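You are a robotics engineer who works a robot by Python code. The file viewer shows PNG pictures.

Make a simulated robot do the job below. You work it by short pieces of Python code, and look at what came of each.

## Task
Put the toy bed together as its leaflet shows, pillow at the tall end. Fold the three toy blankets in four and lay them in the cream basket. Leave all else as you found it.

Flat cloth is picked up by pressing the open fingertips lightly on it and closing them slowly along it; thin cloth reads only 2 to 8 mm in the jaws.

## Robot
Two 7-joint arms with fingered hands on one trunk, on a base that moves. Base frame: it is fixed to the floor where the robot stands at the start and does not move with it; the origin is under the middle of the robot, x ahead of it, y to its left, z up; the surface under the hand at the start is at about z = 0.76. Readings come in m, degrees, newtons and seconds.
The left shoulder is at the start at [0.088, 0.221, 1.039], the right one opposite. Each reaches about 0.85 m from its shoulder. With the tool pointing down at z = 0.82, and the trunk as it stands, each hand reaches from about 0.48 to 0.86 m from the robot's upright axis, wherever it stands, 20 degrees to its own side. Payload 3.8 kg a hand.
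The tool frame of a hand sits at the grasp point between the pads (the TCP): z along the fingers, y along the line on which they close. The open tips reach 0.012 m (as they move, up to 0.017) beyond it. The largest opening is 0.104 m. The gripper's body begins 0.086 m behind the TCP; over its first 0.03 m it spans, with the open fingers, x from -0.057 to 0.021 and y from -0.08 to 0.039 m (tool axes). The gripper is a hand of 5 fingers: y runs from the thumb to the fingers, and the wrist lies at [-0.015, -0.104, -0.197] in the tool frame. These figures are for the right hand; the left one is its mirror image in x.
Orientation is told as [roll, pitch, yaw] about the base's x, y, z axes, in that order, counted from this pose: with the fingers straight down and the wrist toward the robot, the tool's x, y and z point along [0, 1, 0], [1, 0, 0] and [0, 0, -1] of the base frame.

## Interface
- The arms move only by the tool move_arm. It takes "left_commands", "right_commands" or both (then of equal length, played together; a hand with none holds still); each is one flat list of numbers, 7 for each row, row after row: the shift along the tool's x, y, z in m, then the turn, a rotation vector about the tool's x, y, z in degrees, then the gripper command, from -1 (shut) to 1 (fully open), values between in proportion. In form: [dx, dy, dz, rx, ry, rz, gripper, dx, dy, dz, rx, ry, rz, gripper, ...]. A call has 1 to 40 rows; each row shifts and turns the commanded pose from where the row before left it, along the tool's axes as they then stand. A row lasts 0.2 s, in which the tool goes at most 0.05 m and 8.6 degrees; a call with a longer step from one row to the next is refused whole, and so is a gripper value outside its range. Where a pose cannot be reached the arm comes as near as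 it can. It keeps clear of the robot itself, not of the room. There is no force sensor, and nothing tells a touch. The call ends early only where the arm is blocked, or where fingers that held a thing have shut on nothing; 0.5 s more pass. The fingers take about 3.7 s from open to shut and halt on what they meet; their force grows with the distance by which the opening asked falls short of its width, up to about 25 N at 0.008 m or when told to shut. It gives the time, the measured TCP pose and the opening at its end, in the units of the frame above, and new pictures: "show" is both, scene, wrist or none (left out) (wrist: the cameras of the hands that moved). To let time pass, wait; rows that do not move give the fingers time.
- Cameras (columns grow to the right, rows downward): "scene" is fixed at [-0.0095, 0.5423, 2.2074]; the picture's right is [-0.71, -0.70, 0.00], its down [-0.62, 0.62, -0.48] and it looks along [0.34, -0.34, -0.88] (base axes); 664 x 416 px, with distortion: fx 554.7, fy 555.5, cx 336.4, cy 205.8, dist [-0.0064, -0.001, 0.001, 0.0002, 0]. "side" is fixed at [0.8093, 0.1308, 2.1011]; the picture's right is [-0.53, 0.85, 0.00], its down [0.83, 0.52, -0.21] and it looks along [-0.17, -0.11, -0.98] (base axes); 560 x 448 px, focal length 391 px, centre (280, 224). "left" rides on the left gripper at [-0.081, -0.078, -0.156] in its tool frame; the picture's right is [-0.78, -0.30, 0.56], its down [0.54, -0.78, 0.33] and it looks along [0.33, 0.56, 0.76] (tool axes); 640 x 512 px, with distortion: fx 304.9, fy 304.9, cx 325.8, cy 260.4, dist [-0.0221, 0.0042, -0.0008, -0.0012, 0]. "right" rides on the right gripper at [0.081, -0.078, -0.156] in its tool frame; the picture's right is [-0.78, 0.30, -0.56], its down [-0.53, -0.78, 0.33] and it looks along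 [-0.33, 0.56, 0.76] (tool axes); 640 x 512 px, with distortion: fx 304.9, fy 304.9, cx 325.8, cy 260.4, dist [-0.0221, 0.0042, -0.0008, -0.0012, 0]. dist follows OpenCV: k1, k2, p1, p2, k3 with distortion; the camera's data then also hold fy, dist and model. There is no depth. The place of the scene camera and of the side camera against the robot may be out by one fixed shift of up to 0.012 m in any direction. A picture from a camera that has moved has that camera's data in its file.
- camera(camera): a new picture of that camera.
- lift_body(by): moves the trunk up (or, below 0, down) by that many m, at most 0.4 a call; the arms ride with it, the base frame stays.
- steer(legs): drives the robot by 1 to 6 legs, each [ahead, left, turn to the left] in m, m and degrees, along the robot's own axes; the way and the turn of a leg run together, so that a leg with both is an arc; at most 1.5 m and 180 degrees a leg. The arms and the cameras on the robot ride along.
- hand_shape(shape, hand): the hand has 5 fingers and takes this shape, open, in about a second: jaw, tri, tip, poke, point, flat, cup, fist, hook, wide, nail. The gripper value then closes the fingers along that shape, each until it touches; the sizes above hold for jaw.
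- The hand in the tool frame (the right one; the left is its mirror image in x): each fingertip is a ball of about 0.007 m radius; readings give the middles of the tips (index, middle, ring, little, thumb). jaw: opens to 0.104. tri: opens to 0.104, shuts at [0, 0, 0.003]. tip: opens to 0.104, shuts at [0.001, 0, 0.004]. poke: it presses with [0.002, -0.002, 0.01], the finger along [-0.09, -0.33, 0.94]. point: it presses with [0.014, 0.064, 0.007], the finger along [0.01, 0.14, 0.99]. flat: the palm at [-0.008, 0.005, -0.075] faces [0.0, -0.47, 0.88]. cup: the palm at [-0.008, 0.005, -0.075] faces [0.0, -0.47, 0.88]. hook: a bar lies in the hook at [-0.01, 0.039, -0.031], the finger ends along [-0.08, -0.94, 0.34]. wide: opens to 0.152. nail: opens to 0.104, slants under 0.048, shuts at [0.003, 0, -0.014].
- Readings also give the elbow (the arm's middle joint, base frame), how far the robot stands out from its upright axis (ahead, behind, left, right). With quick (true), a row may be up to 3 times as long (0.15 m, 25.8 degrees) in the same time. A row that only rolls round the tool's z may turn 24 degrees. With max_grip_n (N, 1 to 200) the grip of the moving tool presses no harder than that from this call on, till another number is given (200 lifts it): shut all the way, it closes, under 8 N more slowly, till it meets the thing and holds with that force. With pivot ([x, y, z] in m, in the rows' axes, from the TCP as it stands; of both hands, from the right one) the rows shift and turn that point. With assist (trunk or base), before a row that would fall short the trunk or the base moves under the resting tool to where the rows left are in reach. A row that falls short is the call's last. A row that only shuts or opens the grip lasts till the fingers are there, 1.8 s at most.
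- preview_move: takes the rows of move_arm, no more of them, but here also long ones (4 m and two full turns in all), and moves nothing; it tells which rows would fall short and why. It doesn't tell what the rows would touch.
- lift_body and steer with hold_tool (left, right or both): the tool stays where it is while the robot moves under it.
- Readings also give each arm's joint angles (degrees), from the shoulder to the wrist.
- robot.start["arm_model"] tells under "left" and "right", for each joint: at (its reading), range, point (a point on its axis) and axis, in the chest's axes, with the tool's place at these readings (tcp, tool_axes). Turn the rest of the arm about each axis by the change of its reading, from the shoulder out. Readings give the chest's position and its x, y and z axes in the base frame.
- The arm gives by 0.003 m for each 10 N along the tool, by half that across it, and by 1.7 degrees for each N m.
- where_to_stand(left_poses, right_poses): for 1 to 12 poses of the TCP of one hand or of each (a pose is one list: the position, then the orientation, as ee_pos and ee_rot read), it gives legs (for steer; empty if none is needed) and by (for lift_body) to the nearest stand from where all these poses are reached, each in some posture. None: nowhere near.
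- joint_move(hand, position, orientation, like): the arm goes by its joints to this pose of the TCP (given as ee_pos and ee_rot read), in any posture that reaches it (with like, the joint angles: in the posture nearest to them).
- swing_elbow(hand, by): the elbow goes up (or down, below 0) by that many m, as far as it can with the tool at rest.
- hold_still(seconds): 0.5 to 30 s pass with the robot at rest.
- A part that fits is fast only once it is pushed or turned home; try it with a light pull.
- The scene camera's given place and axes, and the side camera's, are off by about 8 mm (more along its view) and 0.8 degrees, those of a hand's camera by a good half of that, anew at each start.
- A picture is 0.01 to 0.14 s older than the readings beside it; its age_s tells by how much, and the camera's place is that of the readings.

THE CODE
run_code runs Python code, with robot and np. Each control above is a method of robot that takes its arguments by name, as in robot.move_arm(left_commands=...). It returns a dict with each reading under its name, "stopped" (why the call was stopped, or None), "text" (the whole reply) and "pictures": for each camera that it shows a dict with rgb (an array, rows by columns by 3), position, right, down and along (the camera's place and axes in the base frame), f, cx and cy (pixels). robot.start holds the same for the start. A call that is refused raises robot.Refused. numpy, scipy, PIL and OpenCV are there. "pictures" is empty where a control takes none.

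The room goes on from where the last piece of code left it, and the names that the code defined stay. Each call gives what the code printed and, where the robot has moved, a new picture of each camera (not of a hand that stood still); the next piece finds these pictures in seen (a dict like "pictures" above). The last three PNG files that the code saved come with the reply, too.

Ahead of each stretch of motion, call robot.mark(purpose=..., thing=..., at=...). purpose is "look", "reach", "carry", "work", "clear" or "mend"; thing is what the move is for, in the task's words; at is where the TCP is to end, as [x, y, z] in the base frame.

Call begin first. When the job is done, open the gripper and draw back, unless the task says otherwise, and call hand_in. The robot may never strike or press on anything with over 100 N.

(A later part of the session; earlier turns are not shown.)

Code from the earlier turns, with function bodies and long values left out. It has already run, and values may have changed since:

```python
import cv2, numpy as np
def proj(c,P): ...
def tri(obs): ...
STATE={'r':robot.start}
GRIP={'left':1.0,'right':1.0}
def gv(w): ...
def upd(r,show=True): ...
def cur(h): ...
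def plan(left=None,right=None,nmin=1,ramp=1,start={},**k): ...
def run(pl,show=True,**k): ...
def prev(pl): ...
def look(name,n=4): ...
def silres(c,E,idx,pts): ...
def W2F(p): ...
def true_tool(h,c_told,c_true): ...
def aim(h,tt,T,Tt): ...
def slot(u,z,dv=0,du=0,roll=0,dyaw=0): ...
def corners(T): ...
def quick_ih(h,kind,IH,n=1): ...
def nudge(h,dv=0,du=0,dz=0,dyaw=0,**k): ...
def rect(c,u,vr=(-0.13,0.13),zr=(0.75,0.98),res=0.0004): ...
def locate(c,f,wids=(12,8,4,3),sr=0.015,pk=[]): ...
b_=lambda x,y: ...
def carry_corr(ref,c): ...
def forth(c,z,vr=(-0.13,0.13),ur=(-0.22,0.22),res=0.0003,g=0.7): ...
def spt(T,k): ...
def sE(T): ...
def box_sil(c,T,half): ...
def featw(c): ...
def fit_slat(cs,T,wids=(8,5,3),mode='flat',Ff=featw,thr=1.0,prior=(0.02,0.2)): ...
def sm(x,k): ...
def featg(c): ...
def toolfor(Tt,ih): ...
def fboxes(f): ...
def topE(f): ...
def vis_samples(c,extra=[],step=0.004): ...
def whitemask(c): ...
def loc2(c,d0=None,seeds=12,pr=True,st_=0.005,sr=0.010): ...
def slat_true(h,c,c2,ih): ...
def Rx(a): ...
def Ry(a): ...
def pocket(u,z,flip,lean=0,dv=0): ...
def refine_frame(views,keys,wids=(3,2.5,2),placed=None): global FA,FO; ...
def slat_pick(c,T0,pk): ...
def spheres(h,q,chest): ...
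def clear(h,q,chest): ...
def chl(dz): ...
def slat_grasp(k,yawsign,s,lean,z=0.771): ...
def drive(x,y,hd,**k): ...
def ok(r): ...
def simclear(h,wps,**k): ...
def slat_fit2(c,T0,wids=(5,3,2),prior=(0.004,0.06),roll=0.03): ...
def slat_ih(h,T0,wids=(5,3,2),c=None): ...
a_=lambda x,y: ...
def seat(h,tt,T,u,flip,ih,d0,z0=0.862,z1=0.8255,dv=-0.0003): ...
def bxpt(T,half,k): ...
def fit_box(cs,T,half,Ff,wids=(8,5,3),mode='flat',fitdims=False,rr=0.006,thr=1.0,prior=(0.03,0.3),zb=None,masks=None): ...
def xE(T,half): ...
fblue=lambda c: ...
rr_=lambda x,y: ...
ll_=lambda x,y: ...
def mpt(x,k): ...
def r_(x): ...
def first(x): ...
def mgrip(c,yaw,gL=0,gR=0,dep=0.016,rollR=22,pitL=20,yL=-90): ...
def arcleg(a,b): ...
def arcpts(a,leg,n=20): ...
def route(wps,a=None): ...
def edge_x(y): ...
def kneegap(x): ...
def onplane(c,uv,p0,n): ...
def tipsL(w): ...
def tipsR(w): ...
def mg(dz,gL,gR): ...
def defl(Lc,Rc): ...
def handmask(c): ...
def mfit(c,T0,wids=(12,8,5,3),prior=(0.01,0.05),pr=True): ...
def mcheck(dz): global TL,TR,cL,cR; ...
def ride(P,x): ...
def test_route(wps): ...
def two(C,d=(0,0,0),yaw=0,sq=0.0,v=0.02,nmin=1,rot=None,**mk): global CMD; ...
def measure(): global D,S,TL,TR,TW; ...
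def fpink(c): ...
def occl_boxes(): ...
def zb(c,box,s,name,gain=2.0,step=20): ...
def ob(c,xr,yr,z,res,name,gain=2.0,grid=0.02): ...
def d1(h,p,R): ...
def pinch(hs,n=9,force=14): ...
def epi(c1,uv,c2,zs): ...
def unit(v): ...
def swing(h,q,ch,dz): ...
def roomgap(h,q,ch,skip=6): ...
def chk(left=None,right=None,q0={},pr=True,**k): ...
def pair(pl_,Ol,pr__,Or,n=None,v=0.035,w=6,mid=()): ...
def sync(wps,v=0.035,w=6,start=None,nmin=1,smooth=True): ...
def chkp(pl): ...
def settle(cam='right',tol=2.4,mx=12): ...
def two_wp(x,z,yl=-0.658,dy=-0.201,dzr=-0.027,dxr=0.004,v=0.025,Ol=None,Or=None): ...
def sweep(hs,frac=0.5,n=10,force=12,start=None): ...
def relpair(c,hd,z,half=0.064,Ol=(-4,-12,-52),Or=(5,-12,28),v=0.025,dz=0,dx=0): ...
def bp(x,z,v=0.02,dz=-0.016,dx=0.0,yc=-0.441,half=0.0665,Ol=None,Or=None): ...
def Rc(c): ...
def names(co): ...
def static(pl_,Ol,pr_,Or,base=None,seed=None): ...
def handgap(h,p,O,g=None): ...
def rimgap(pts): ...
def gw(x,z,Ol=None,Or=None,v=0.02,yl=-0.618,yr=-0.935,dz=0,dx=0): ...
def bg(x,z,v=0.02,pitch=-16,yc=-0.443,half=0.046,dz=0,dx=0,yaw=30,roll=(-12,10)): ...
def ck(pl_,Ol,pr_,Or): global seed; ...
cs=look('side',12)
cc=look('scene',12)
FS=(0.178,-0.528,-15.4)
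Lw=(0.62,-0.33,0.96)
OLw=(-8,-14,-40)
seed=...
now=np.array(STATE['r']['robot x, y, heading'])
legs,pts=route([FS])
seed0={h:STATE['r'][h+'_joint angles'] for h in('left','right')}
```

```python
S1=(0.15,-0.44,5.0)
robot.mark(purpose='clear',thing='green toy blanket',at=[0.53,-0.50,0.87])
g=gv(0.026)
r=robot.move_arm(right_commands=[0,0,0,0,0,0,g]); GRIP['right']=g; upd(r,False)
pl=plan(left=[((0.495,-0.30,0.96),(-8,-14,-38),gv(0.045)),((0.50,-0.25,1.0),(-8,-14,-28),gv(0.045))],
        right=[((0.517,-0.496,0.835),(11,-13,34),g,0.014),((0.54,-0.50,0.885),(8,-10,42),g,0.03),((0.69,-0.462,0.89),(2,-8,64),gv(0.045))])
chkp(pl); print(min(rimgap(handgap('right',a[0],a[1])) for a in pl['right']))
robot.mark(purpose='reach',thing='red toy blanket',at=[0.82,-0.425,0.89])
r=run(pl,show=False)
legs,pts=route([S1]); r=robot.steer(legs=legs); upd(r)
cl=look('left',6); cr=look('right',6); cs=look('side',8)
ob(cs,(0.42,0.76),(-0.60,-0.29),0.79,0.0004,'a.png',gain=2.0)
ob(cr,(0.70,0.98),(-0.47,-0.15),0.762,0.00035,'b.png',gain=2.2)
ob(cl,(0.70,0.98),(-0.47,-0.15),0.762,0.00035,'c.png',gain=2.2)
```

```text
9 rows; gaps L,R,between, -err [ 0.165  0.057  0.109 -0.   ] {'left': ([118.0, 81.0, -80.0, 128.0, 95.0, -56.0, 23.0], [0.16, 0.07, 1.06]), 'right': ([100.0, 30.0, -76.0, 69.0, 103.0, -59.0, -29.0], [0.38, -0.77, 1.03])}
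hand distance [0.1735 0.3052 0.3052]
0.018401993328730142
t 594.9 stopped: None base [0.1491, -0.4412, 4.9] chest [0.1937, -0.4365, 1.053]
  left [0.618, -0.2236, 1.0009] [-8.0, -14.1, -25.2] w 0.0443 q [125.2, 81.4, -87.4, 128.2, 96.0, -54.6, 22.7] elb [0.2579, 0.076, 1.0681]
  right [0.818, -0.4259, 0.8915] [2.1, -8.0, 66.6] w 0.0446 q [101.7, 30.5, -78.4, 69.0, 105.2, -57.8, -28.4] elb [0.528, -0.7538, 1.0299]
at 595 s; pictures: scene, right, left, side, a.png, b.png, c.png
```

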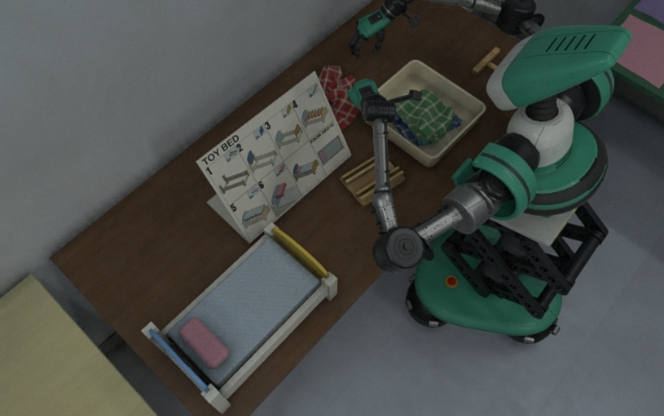

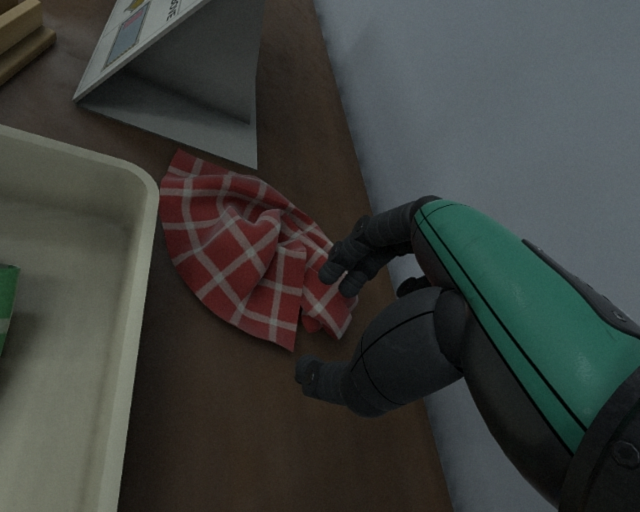

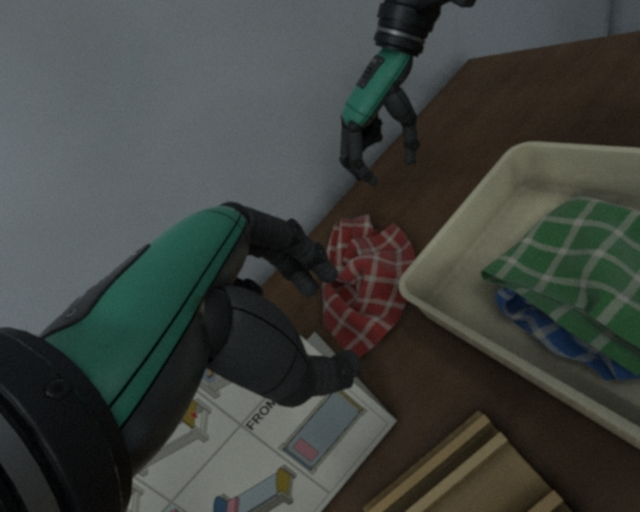

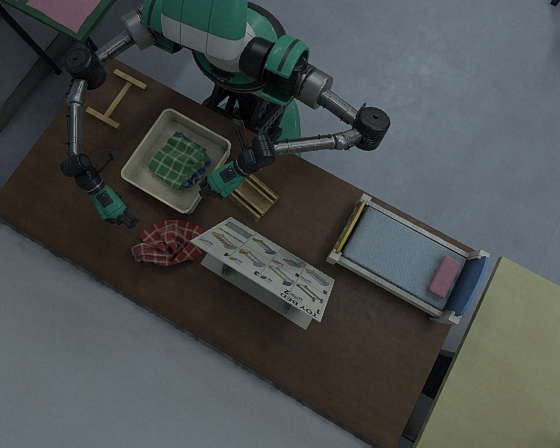

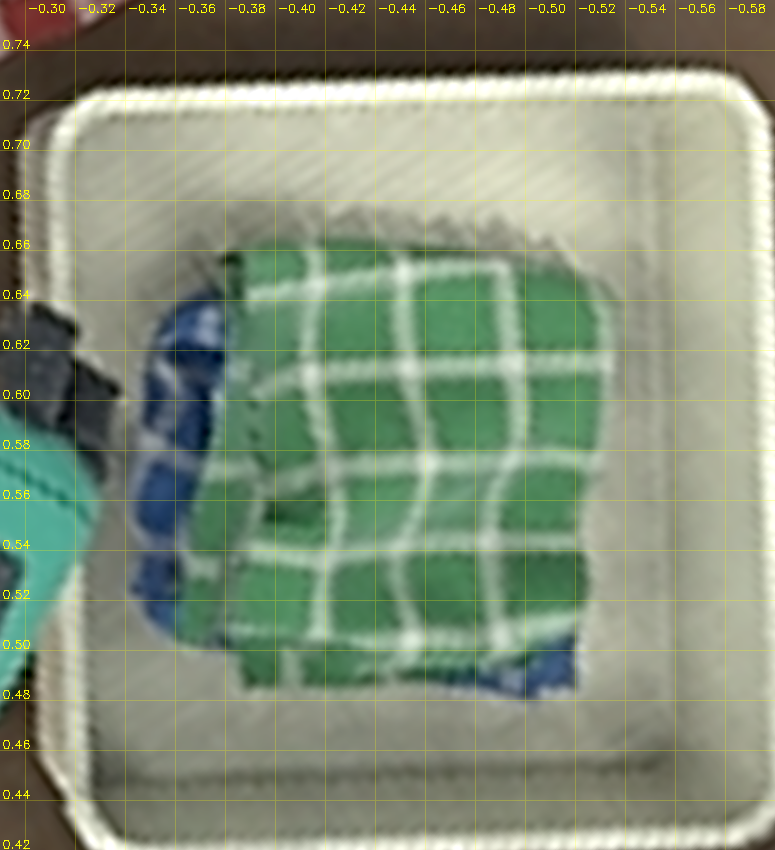

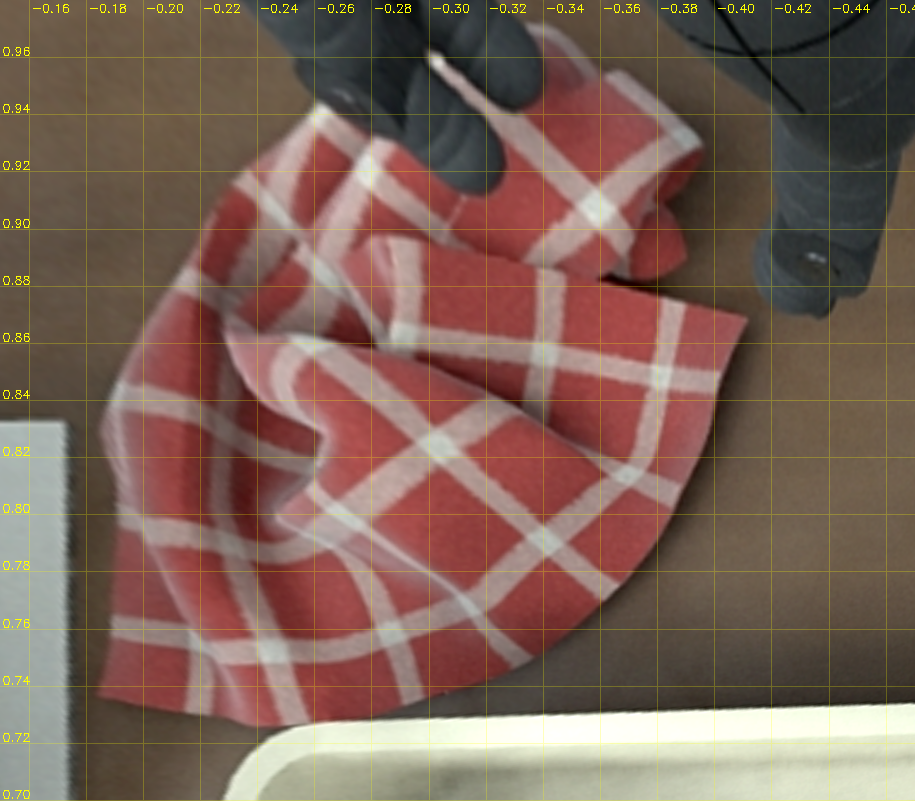

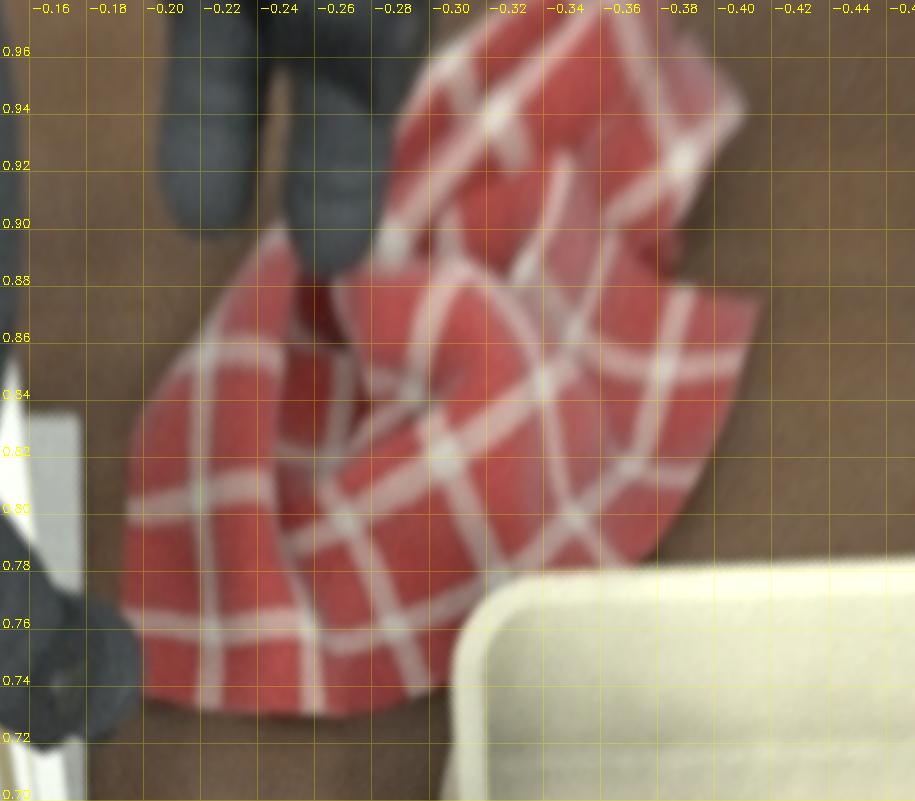

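```python
def rawuv(c,P,z): return proj(c,np.array([[P[0],P[1],z]]))[0]
for n,a,b in[('A',(0.8685,-0.411),(0.875,-0.416)),('x11',(0.849,-0.381),(0.852,-0.383)),('x21',(0.855,-0.339),(0.863,-0.351)),('B',(0.737,-0.184),(0.735,-0.192))]:
    print(n,tri([(cr,rawuv(cr,a,0.762)),(cl,rawuv(cl,b,0.762))]))
g=gv(0.036)
pl=plan(right=[((0.849,-0.392,0.80),(3,0,72),g,0.03),((0.851,-0.388,0.768),(3,0,72),g,0.008)])
chkp(pl); print(prev(pl))
```

```text
A (array([ 0.86542279, -0.41230136,  0.76972397]), [[1.1, -0.7], [0.7, 0.2]])
x11 (array([ 0.84801246, -0.38179595,  0.76528331]), [[0.6, -0.4], [0.4, 0.1]])
x21 (array([ 0.84800454, -0.34625187,  0.77640907]), [[0.4, -0.2], [0.3, 0.1]])
B (array([ 0.73467812, -0.19130541,  0.76650061]), [[-2.1, 0.8], [-1.6, -0.6]])
9 rows; gaps L,R,between, -err [ 0.233  0.073  0.211 -0.   ] {'right': ([94.0, 3.0, -72.0, 26.0, 100.0, -64.0, -53.0], [0.54, -0.62, 0.99])}
9 rows: ['every row is in reach']
True
at 595 s; pictures: scene, side
```

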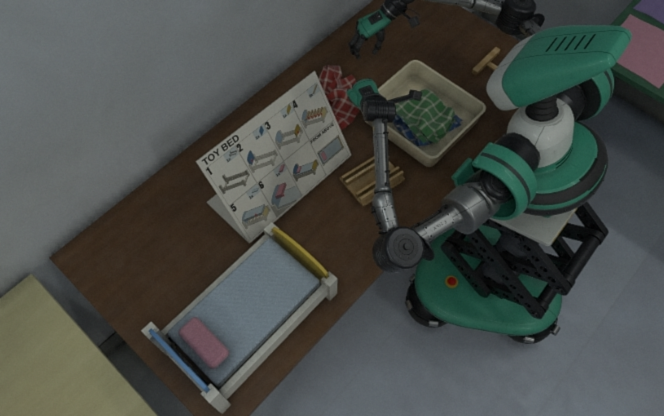

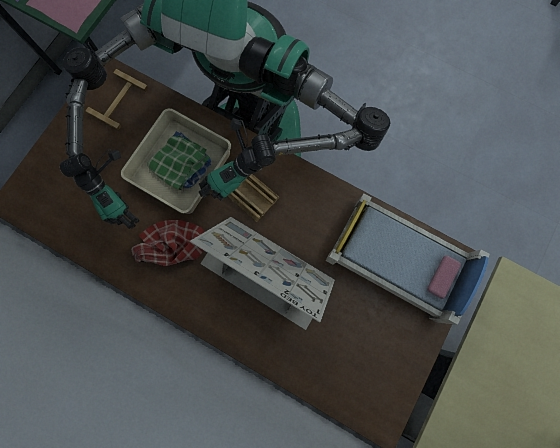

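```python
pl=plan(right=[((0.847,-0.394,0.80),(3,-1,72),g,0.03),((0.849,-0.3905,0.768),(3,-1,72),g,0.008)])
robot.mark(purpose='reach',thing='red toy blanket',at=[0.849,-0.39,0.768])
r=run(pl)
cr=look('right',6); cl=look('left',6)
zb(cr,(200,190,440,430),4,'a.png',gain=2.4,step=10)
zb(cl,(310,170,440,300),7,'b.png',gain=2.4,step=10)
```

```text
t 597.2 stopped: None base [0.149, -0.4412, 4.9] chest [0.1946, -0.4366, 1.0529]
  left [0.6188, -0.2239, 1.0001] [-8.0, -14.0, -25.2] w 0.0443 q [125.1, 81.4, -87.4, 128.2, 96.0, -54.6, 22.7] elb [0.2579, 0.076, 1.0681]
  right [0.8498, -0.3905, 0.7689] [2.8, -1.2, 71.8] w 0.0374 q [94.1, 7.2, -77.0, 32.4, 104.8, -61.5, -50.3] elb [0.5409, -0.6371, 0.9911]
   ["right joints allow a turn about the tool's z of: [120.0, 0.0]"]
at 597 s; pictures: scene, right, side, a.png, b.png
```

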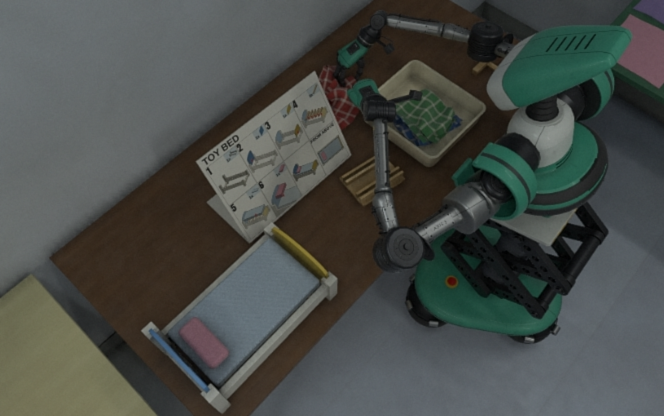

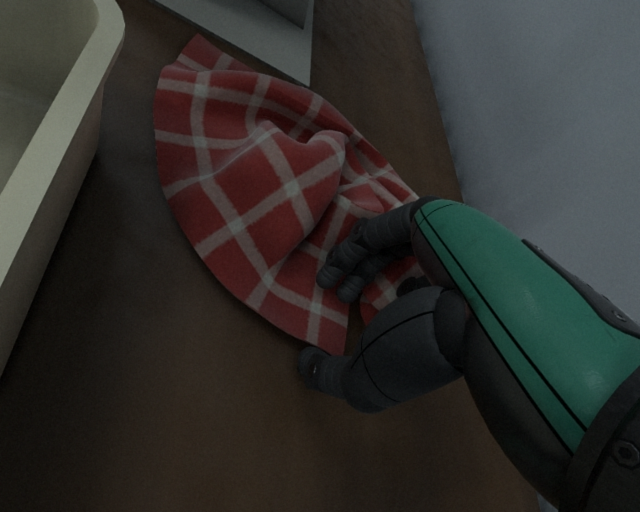

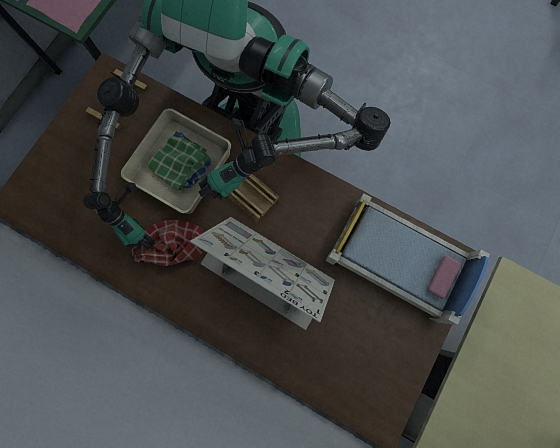

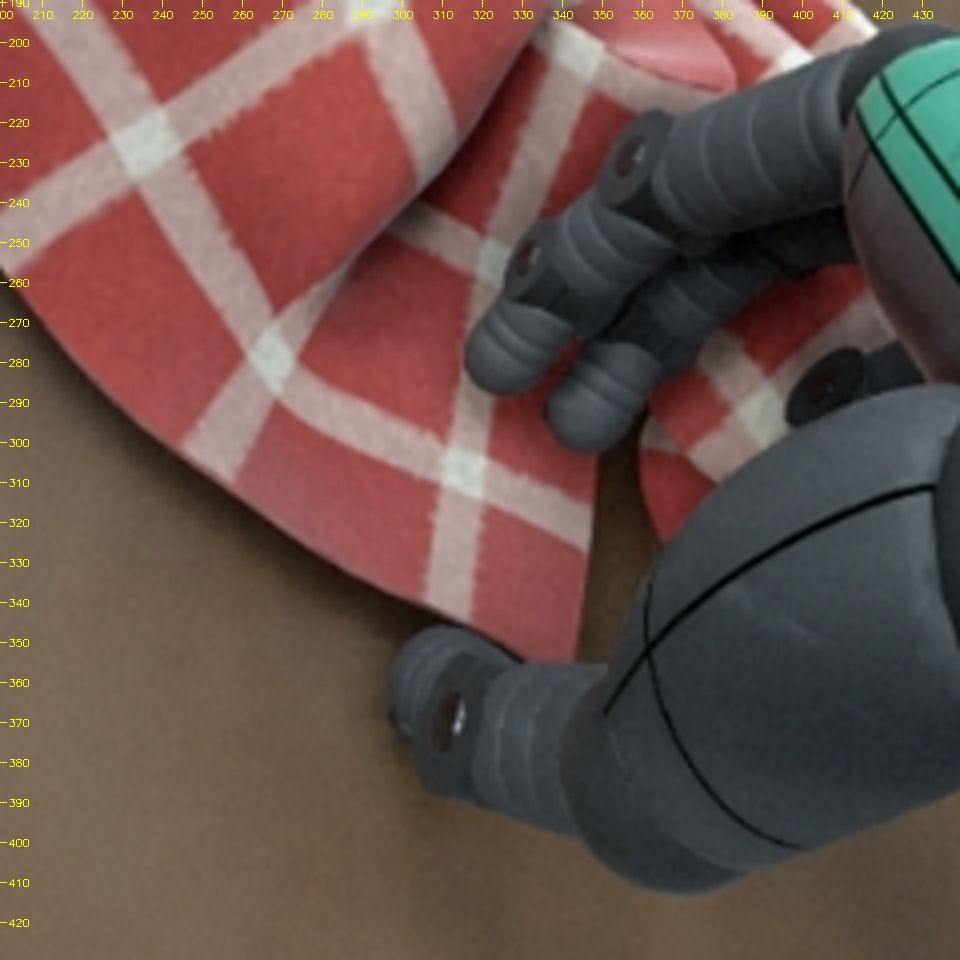

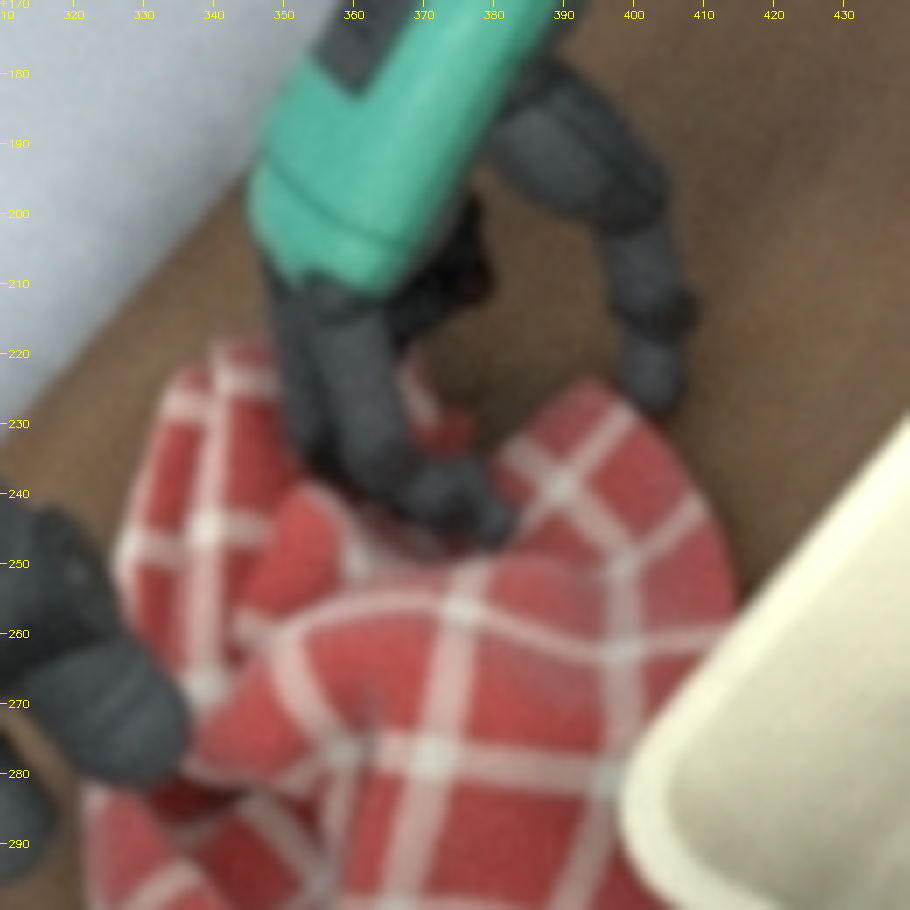

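```python
r=sweep('right',0.3,n=8,force=12); print(r['right_gripper_width'])
robot.mark(purpose='carry',thing='red toy blanket',at=[0.885,-0.50,0.795])
pl=plan(right=[((0.858,-0.40,0.788),(3,-5,70),-1,0.012),((0.885,-0.50,0.795),(2,-12,55),-1,0.02)])
chkp(pl); r=run(pl)
cr=look('right',6); cl=look('left',6); cs=look('side',8)
zb(cr,(120,80,460,430),2.8,'a.png',gain=2.4,step=20)
ob(cs,(0.70,1.0),(-0.56,-0.15),0.768,0.00045,'b.png',gain=2.0)
```

```text
0.0094
9 rows; gaps L,R,between, -err [ 0.231  0.071  0.216 -0.   ] {'right': ([86.0, 30.0, -66.0, 56.0, 98.0, -51.0, -37.0], [0.52, -0.76, 0.97])}
t 601.9 stopped: None base [0.149, -0.4412, 4.9] chest [0.1949, -0.4365, 1.0529]
  left [0.6191, -0.2238, 1.0] [-8.0, -14.0, -25.2] w 0.0443 q [125.1, 81.4, -87.4, 128.2, 96.0, -54.6, 22.7] elb [0.2579, 0.076, 1.0681]
  right [0.8853, -0.4994, 0.794] [2.5, -11.8, 55.2] w 0.0094 q [91.3, 31.2, -76.6, 55.4, 107.4, -47.5, -39.4] elb [0.5201, -0.758, 0.984]
   ["right joints allow a turn about the tool's z of: [130.0, -20.0]"]
at 602 s; pictures: scene, right, side, a.png, b.png
```

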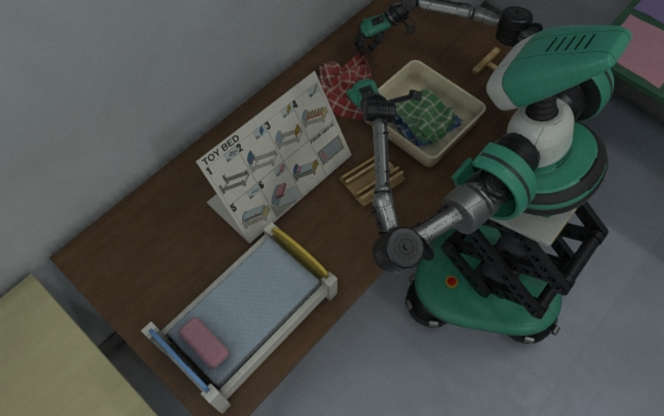

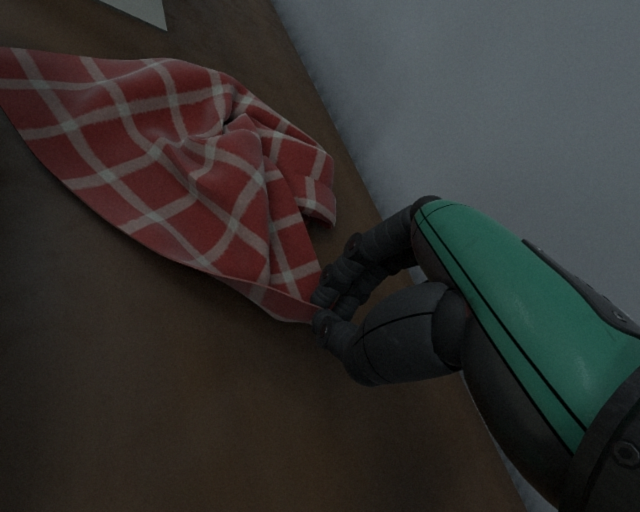

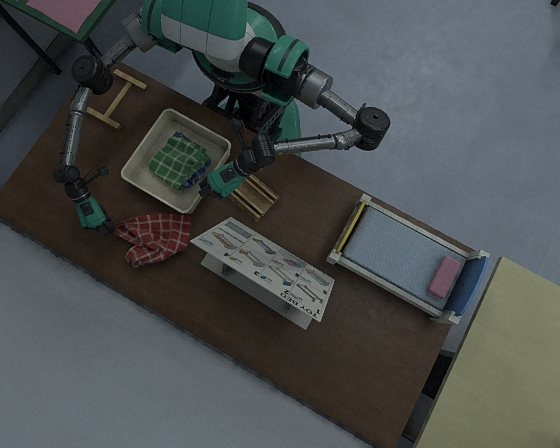

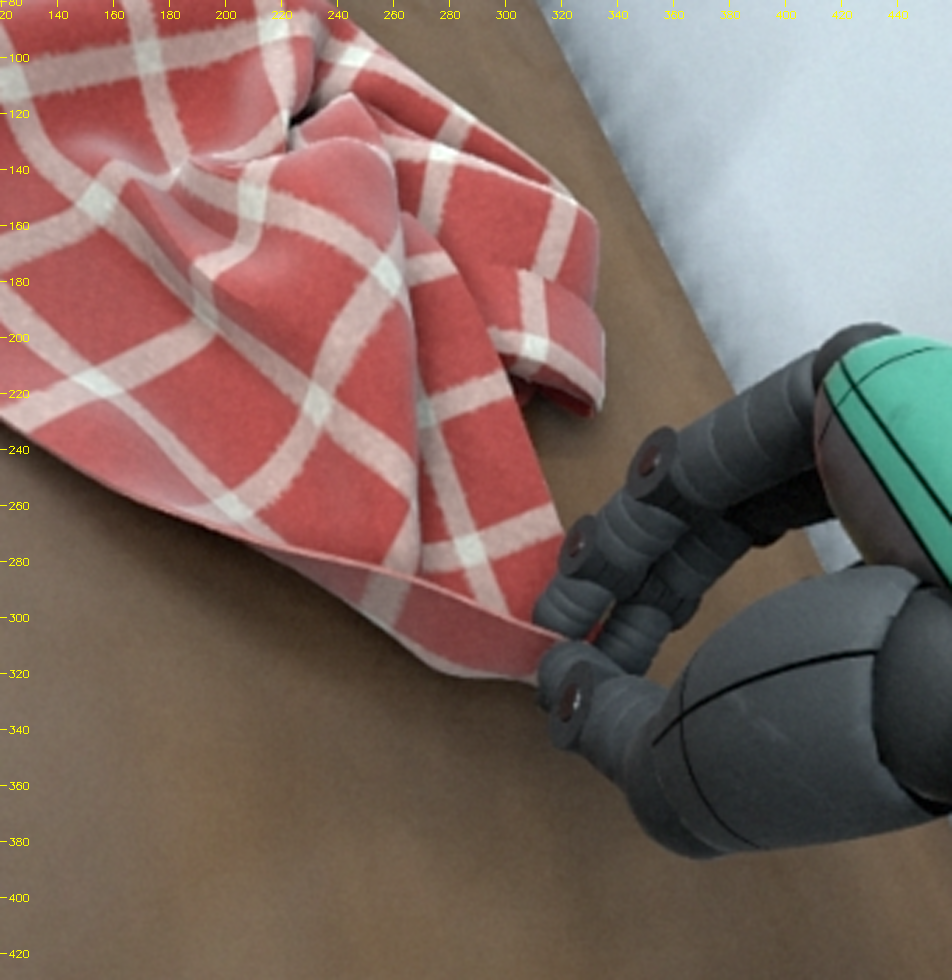

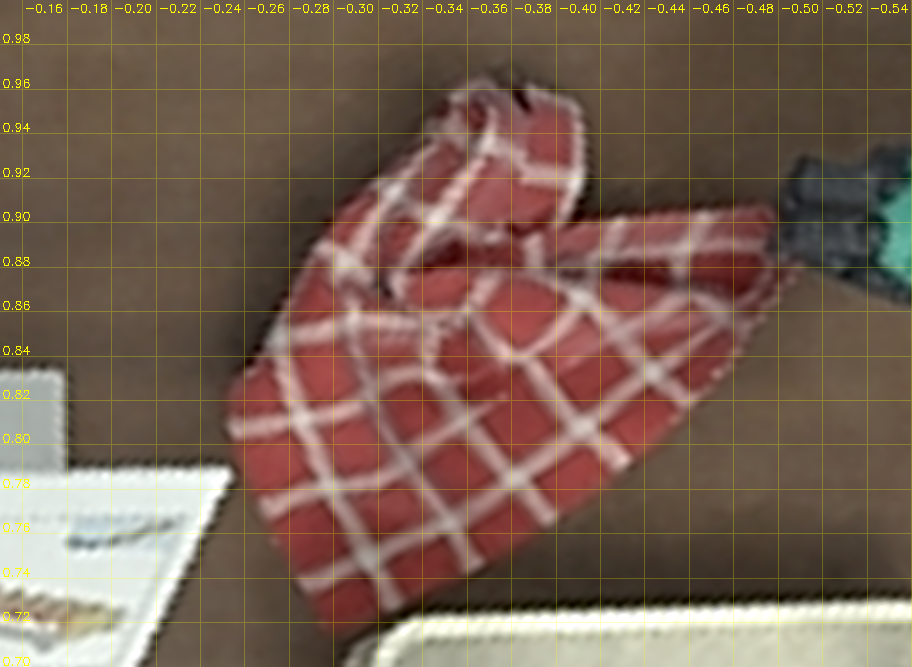

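```python
robot.mark(purpose='carry',thing='red toy blanket',at=[0.975,-0.52,0.80])
pl=plan(right=[((0.975,-0.52,0.80),(2,-29,38),-1,0.02)])
chkp(pl); print(prev(pl)); r=run(pl)
cs=look('side',8)
ob(cs,(0.70,1.06),(-0.60,-0.2),0.768,0.00045,'b.png',gain=2.0)
legs,pts=route([FS]); print(legs)
b0=np.array(STATE['r']['robot x, y, heading'])
P=np.array([cur('left')[0],cur('right')[0]])
for x in pts[::max(1,len(pts)//4)].tolist()+[pts[-1].tolist()]: print(np.round(x,3),ride(P,x).round(3).tolist())
```

```text
6 rows; gaps L,R,between, -err [ 0.231  0.059  0.31  -0.   ] {'right': ([83.0, 24.0, -61.0, 41.0, 106.0, -30.0, -47.0], [0.52, -0.73, 0.95])}
6 rows: ['every row is in reach']
True
t 603.5 stopped: None base [0.149, -0.4412, 4.9] chest [0.1952, -0.4367, 1.0531]
  left [0.6193, -0.224, 0.9999] [-8.0, -14.0, -25.2] w 0.0443 q [125.2, 81.4, -87.4, 128.2, 96.0, -54.6, 22.7] elb [0.2579, 0.076, 1.0681]
  right [0.9757, -0.5209, 0.8008] [1.7, -29.2, 38.0] w 0.0094 q [84.9, 24.9, -65.2, 41.5, 109.9, -28.5, -47.5] elb [0.522, -0.7289, 0.957]
   ["right joints allow a turn about the tool's z of: [0.0, -10.0]"]
[[0.03701397805498065, -0.08422214625404584, -20.3]]
[ 0.149 -0.441  4.9  ] [[0.619, -0.224, 1.0], [0.976, -0.521, 0.801]]
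[ 0.159 -0.462 -0.175] [[0.647, -0.287, 1.0], [0.976, -0.614, 0.801]]
[ 0.167 -0.483 -5.25 ] [[0.669, -0.352, 1.0], [0.967, -0.707, 0.801]]
[  0.174  -0.505 -10.325] [[0.685, -0.419, 1.0], [0.95, -0.799, 0.801]]
[  0.178  -0.528 -15.4  ] [[0.694, -0.487, 1.0], [0.926, -0.89, 0.801]]
[  0.178  -0.528 -15.4  ] [[0.694, -0.487, 1.0], [0.926, -0.89, 0.801]]
at 604 s; pictures: scene, right, side, b.png
```

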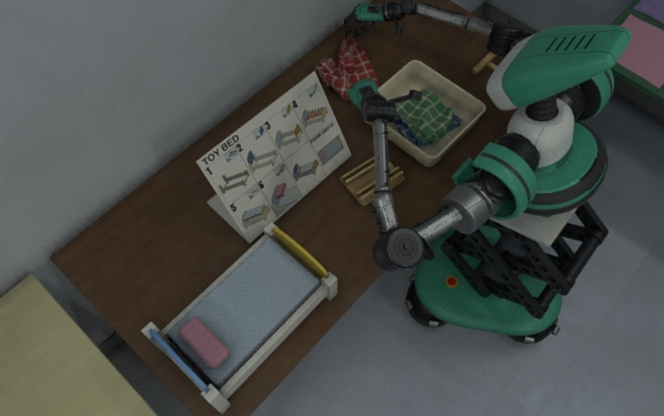

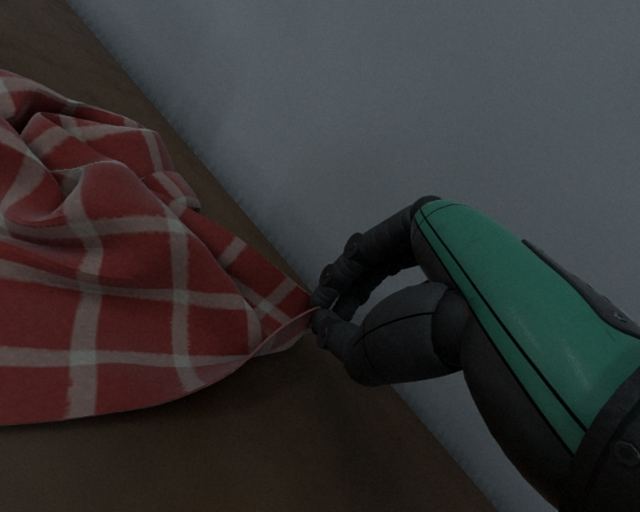

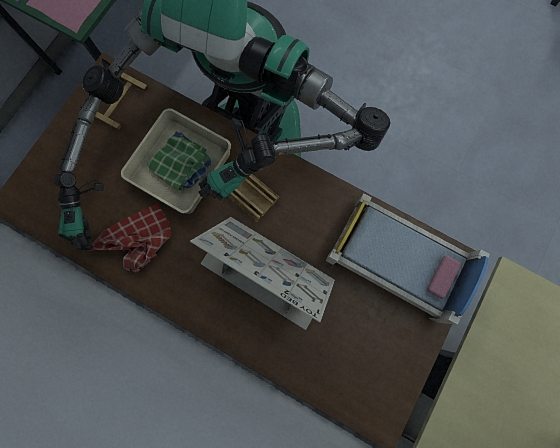

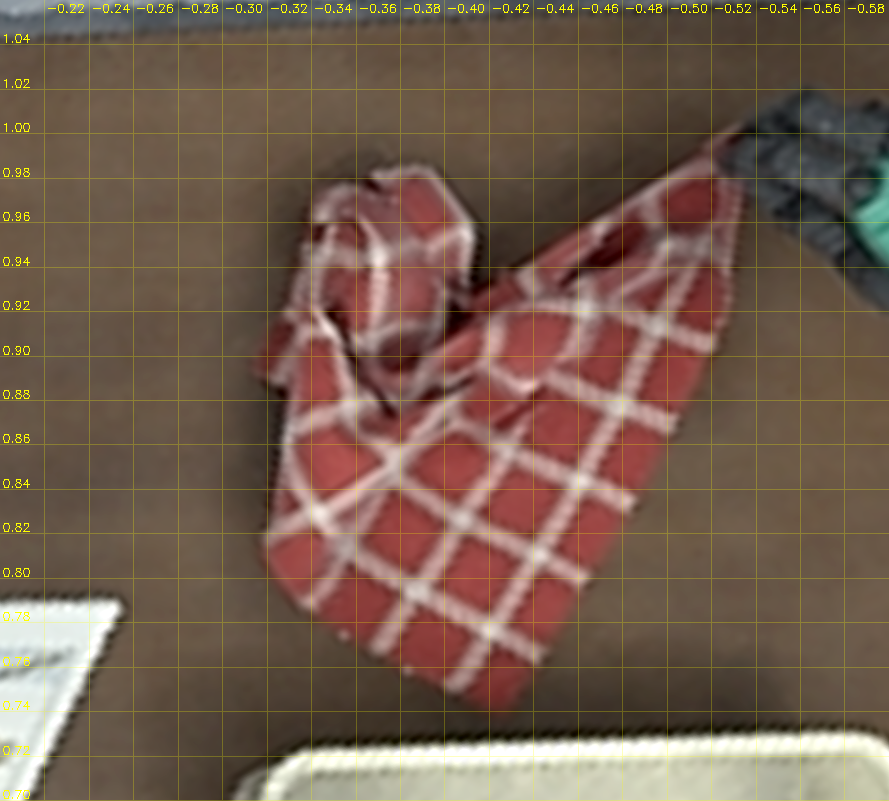

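```python
robot.mark(purpose='carry',thing='red toy blanket',at=[0.926,-0.89,0.80])
r=robot.steer(legs=legs); upd(r)
cs=look('side',8); cl=look('left',6); cc=look('scene',8)
ob(cs,(0.68,1.08),(-0.95,-0.5),0.764,0.0005,'a.png',gain=2.0)
ob(cl,(0.68,1.08),(-0.95,-0.5),0.764,0.0005,'b.png',gain=2.2)
```

```text
t 605.8 stopped: None base [0.1775, -0.5286, -15.2] chest [0.2233, -0.5403, 1.053]
  left [0.6946, -0.4863, 0.9997] [-8.1, -14.0, -45.3] w 0.0443 q [125.2, 81.4, -87.4, 128.2, 96.0, -54.6, 22.7] elb [0.458, -0.0812, 1.0682]
  right [0.927, -0.8872, 0.8008] [1.6, -29.2, 17.9] w 0.0094 q [84.9, 25.0, -65.4, 41.9, 109.8, -28.3, -47.2] elb [0.43, -0.9289, 0.9559]
at 607 s; pictures: scene, right, left, side, a.png, b.png
```

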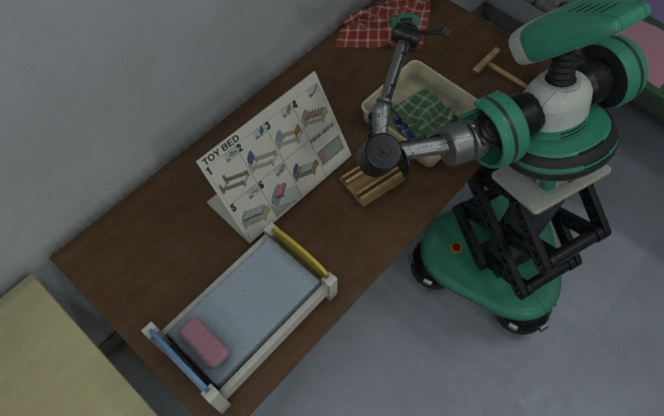

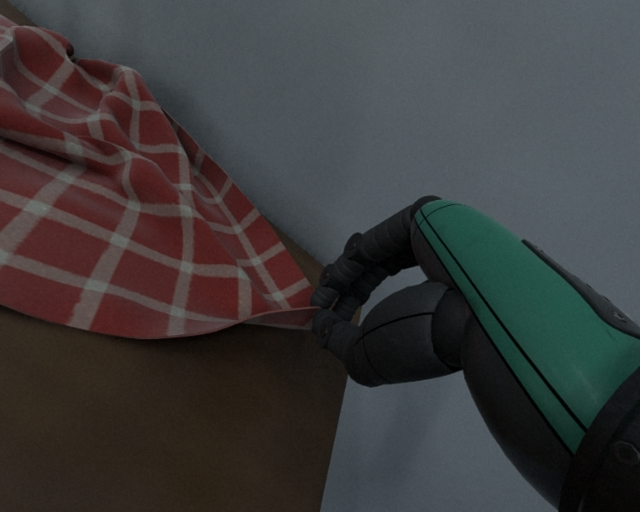

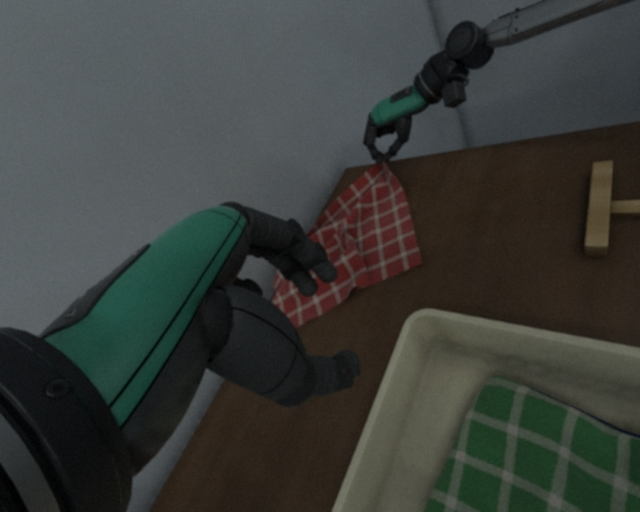

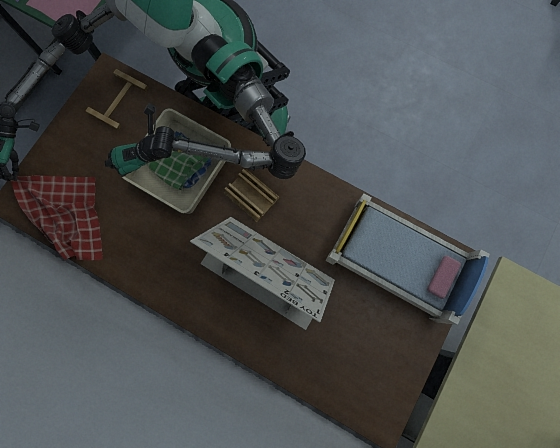

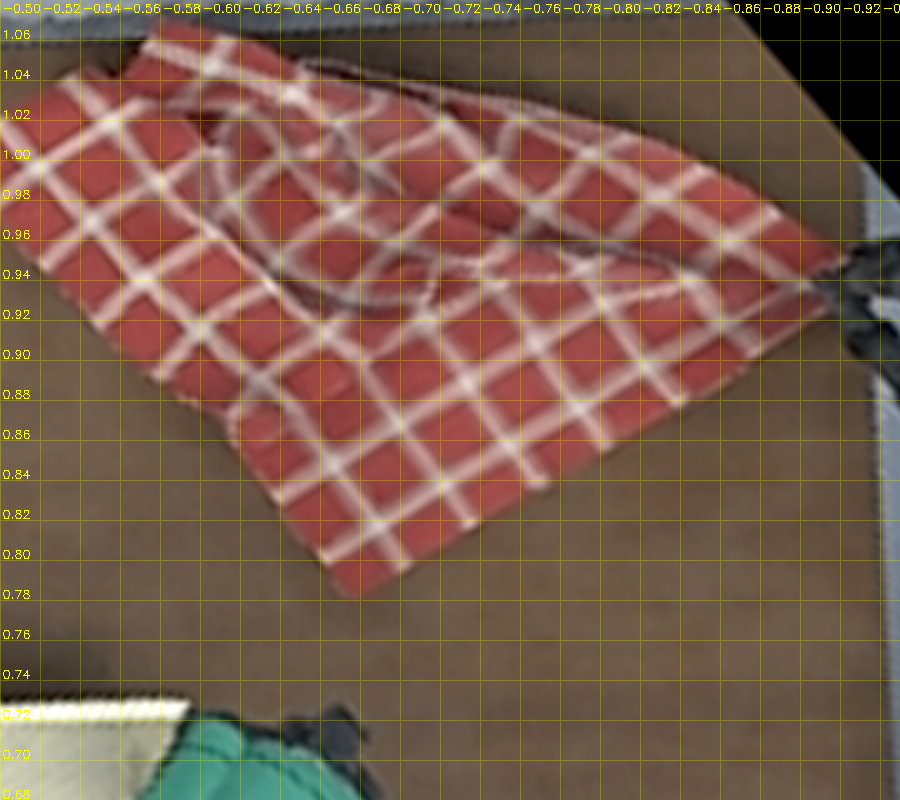

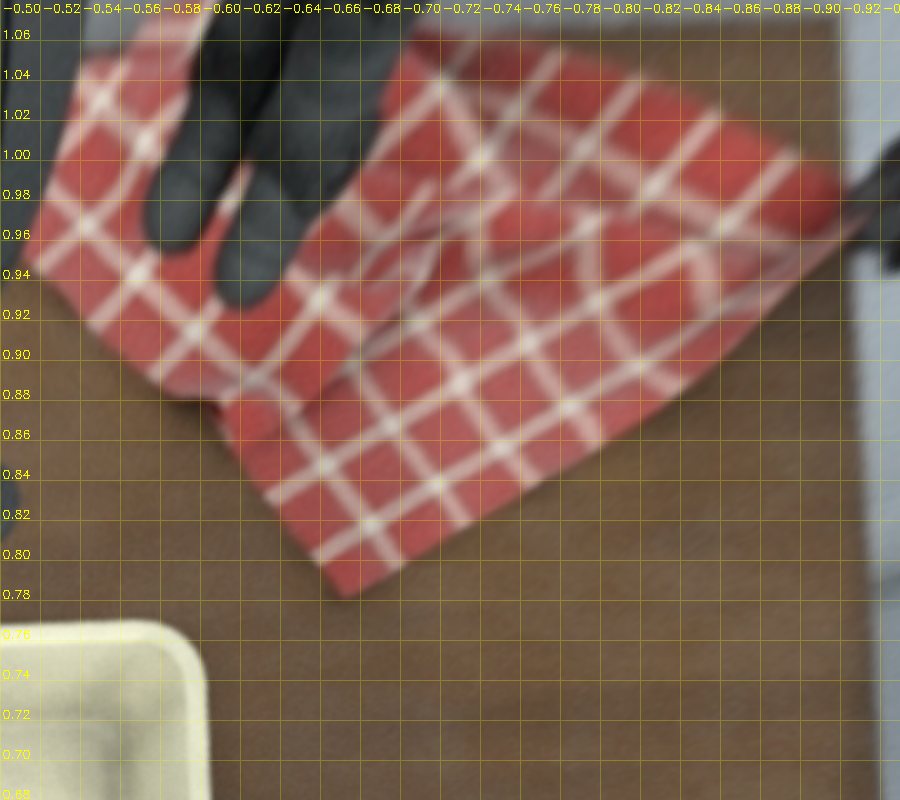

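```python
seed={h:STATE['r'][h+'_joint angles'] for h in('left','right')}
pr_,Rr_=cur('right')
for yw in(10,18,26):
    ck((0.804,-0.684,0.7725),[-3,-1,yw],pr_,Rr_)
g=gv(0.036)
pl=plan(left=[((0.775,-0.655,0.88),(-5,-6,5),g),((0.802,-0.684,0.812),(-3,-1,20),g,0.03)])
chkp(pl); print(prev(pl))
```

```text
gapL 0.081 gapR 0.059 between 0.048 (np.int64(-6), np.int64(-6)) [0. 0.] [ 104.   15. -101.   80.   52.  -79.   99.] [ 84.  25. -64.  42. 109. -29. -47.]
    rim 0.076 0.267 dist 0.239
gapL 0.084 gapR 0.059 between 0.038 (np.int64(-6), np.int64(-6)) [0. 0.] [ 104.   12. -100.   77.   52.  -84.  105.] [ 84.  25. -64.  42. 109. -29. -47.]
    rim 0.075 0.267 dist 0.239
gapL 0.084 gapR 0.059 between 0.030 (np.int64(-6), np.int64(-6)) [0. 0.] [ 103.    9. -100.   73.   54.  -88.  110.] [ 84.  25. -64.  42. 109. -29. -47.]
    rim 0.076 0.267 dist 0.239
11 rows; gaps L,R,between, -err [ 0.121  0.06   0.055 -0.   ] {'left': ([107.0, 12.0, -98.0, 78.0, 55.0, -89.0, 104.0], [0.61, -0.38, 1.04])}
11 rows: ['every row is in reach']
True
at 607 s; pictures: scene, side
```

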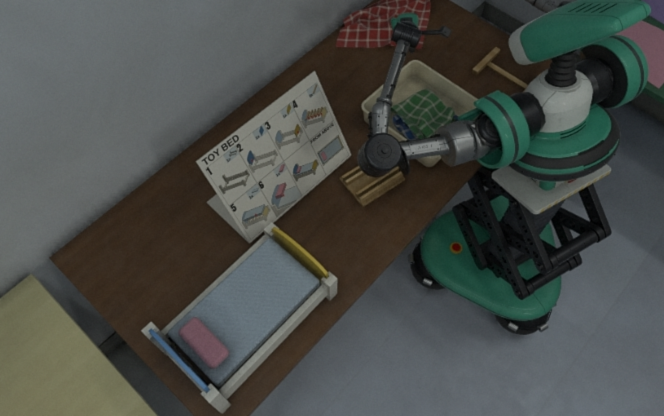

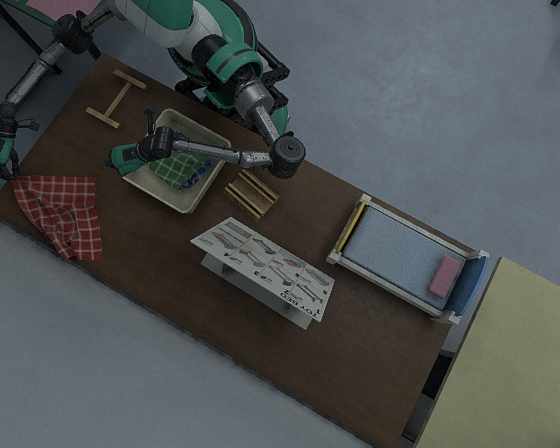

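```python
pl=plan(left=[((0.775,-0.655,0.88),(-5,-6,3),g),((0.802,-0.684,0.805),(-3,-1,18),g,0.028)])
robot.mark(purpose='reach',thing='red toy blanket (second corner)',at=[0.804,-0.684,0.7725])
r=run(pl)
cl=look('left',6); cr=look('right',6)
ob(cl,(0.74,0.88),(-0.76,-0.62),0.762,0.00018,'a.png',gain=2.4,grid=0.01)
zb(cl,(220,200,480,460),3.6,'b.png',gain=2.4,step=10)
p,Rm=cur('left'); ft=np.array(STATE['r']['left_fingertips'])[[0,1,4]]@Rm.T+p; print(ft.round(4), proj(cl,ft).round(0))
```

```text
t 610.5 stopped: None base [0.1775, -0.5285, -15.2] chest [0.2239, -0.5408, 1.0517]
  left [0.8023, -0.6842, 0.8052] [-2.9, -1.0, 17.8] w 0.0356 q [108.7, 12.8, -100.9, 78.7, 56.9, -85.3, 104.1] elb [0.6089, -0.3793, 1.051]
  right [0.9268, -0.8875, 0.8003] [1.6, -29.2, 17.9] w 0.0094 q [85.0, 25.4, -65.6, 42.5, 109.5, -28.2, -46.6] elb [0.4293, -0.9298, 0.9561]
   ["left joints allow a turn about the tool's z of: [150.0, -50.0]"]
[[ 0.8275 -0.6846  0.8012]
 [ 0.8231 -0.6688  0.8017]
 [ 0.7778 -0.6926  0.8024]] [[333. 273.]
 [313. 284.]
 [347. 347.]]
at 610 s; pictures: scene, left, side, a.png, b.png
```

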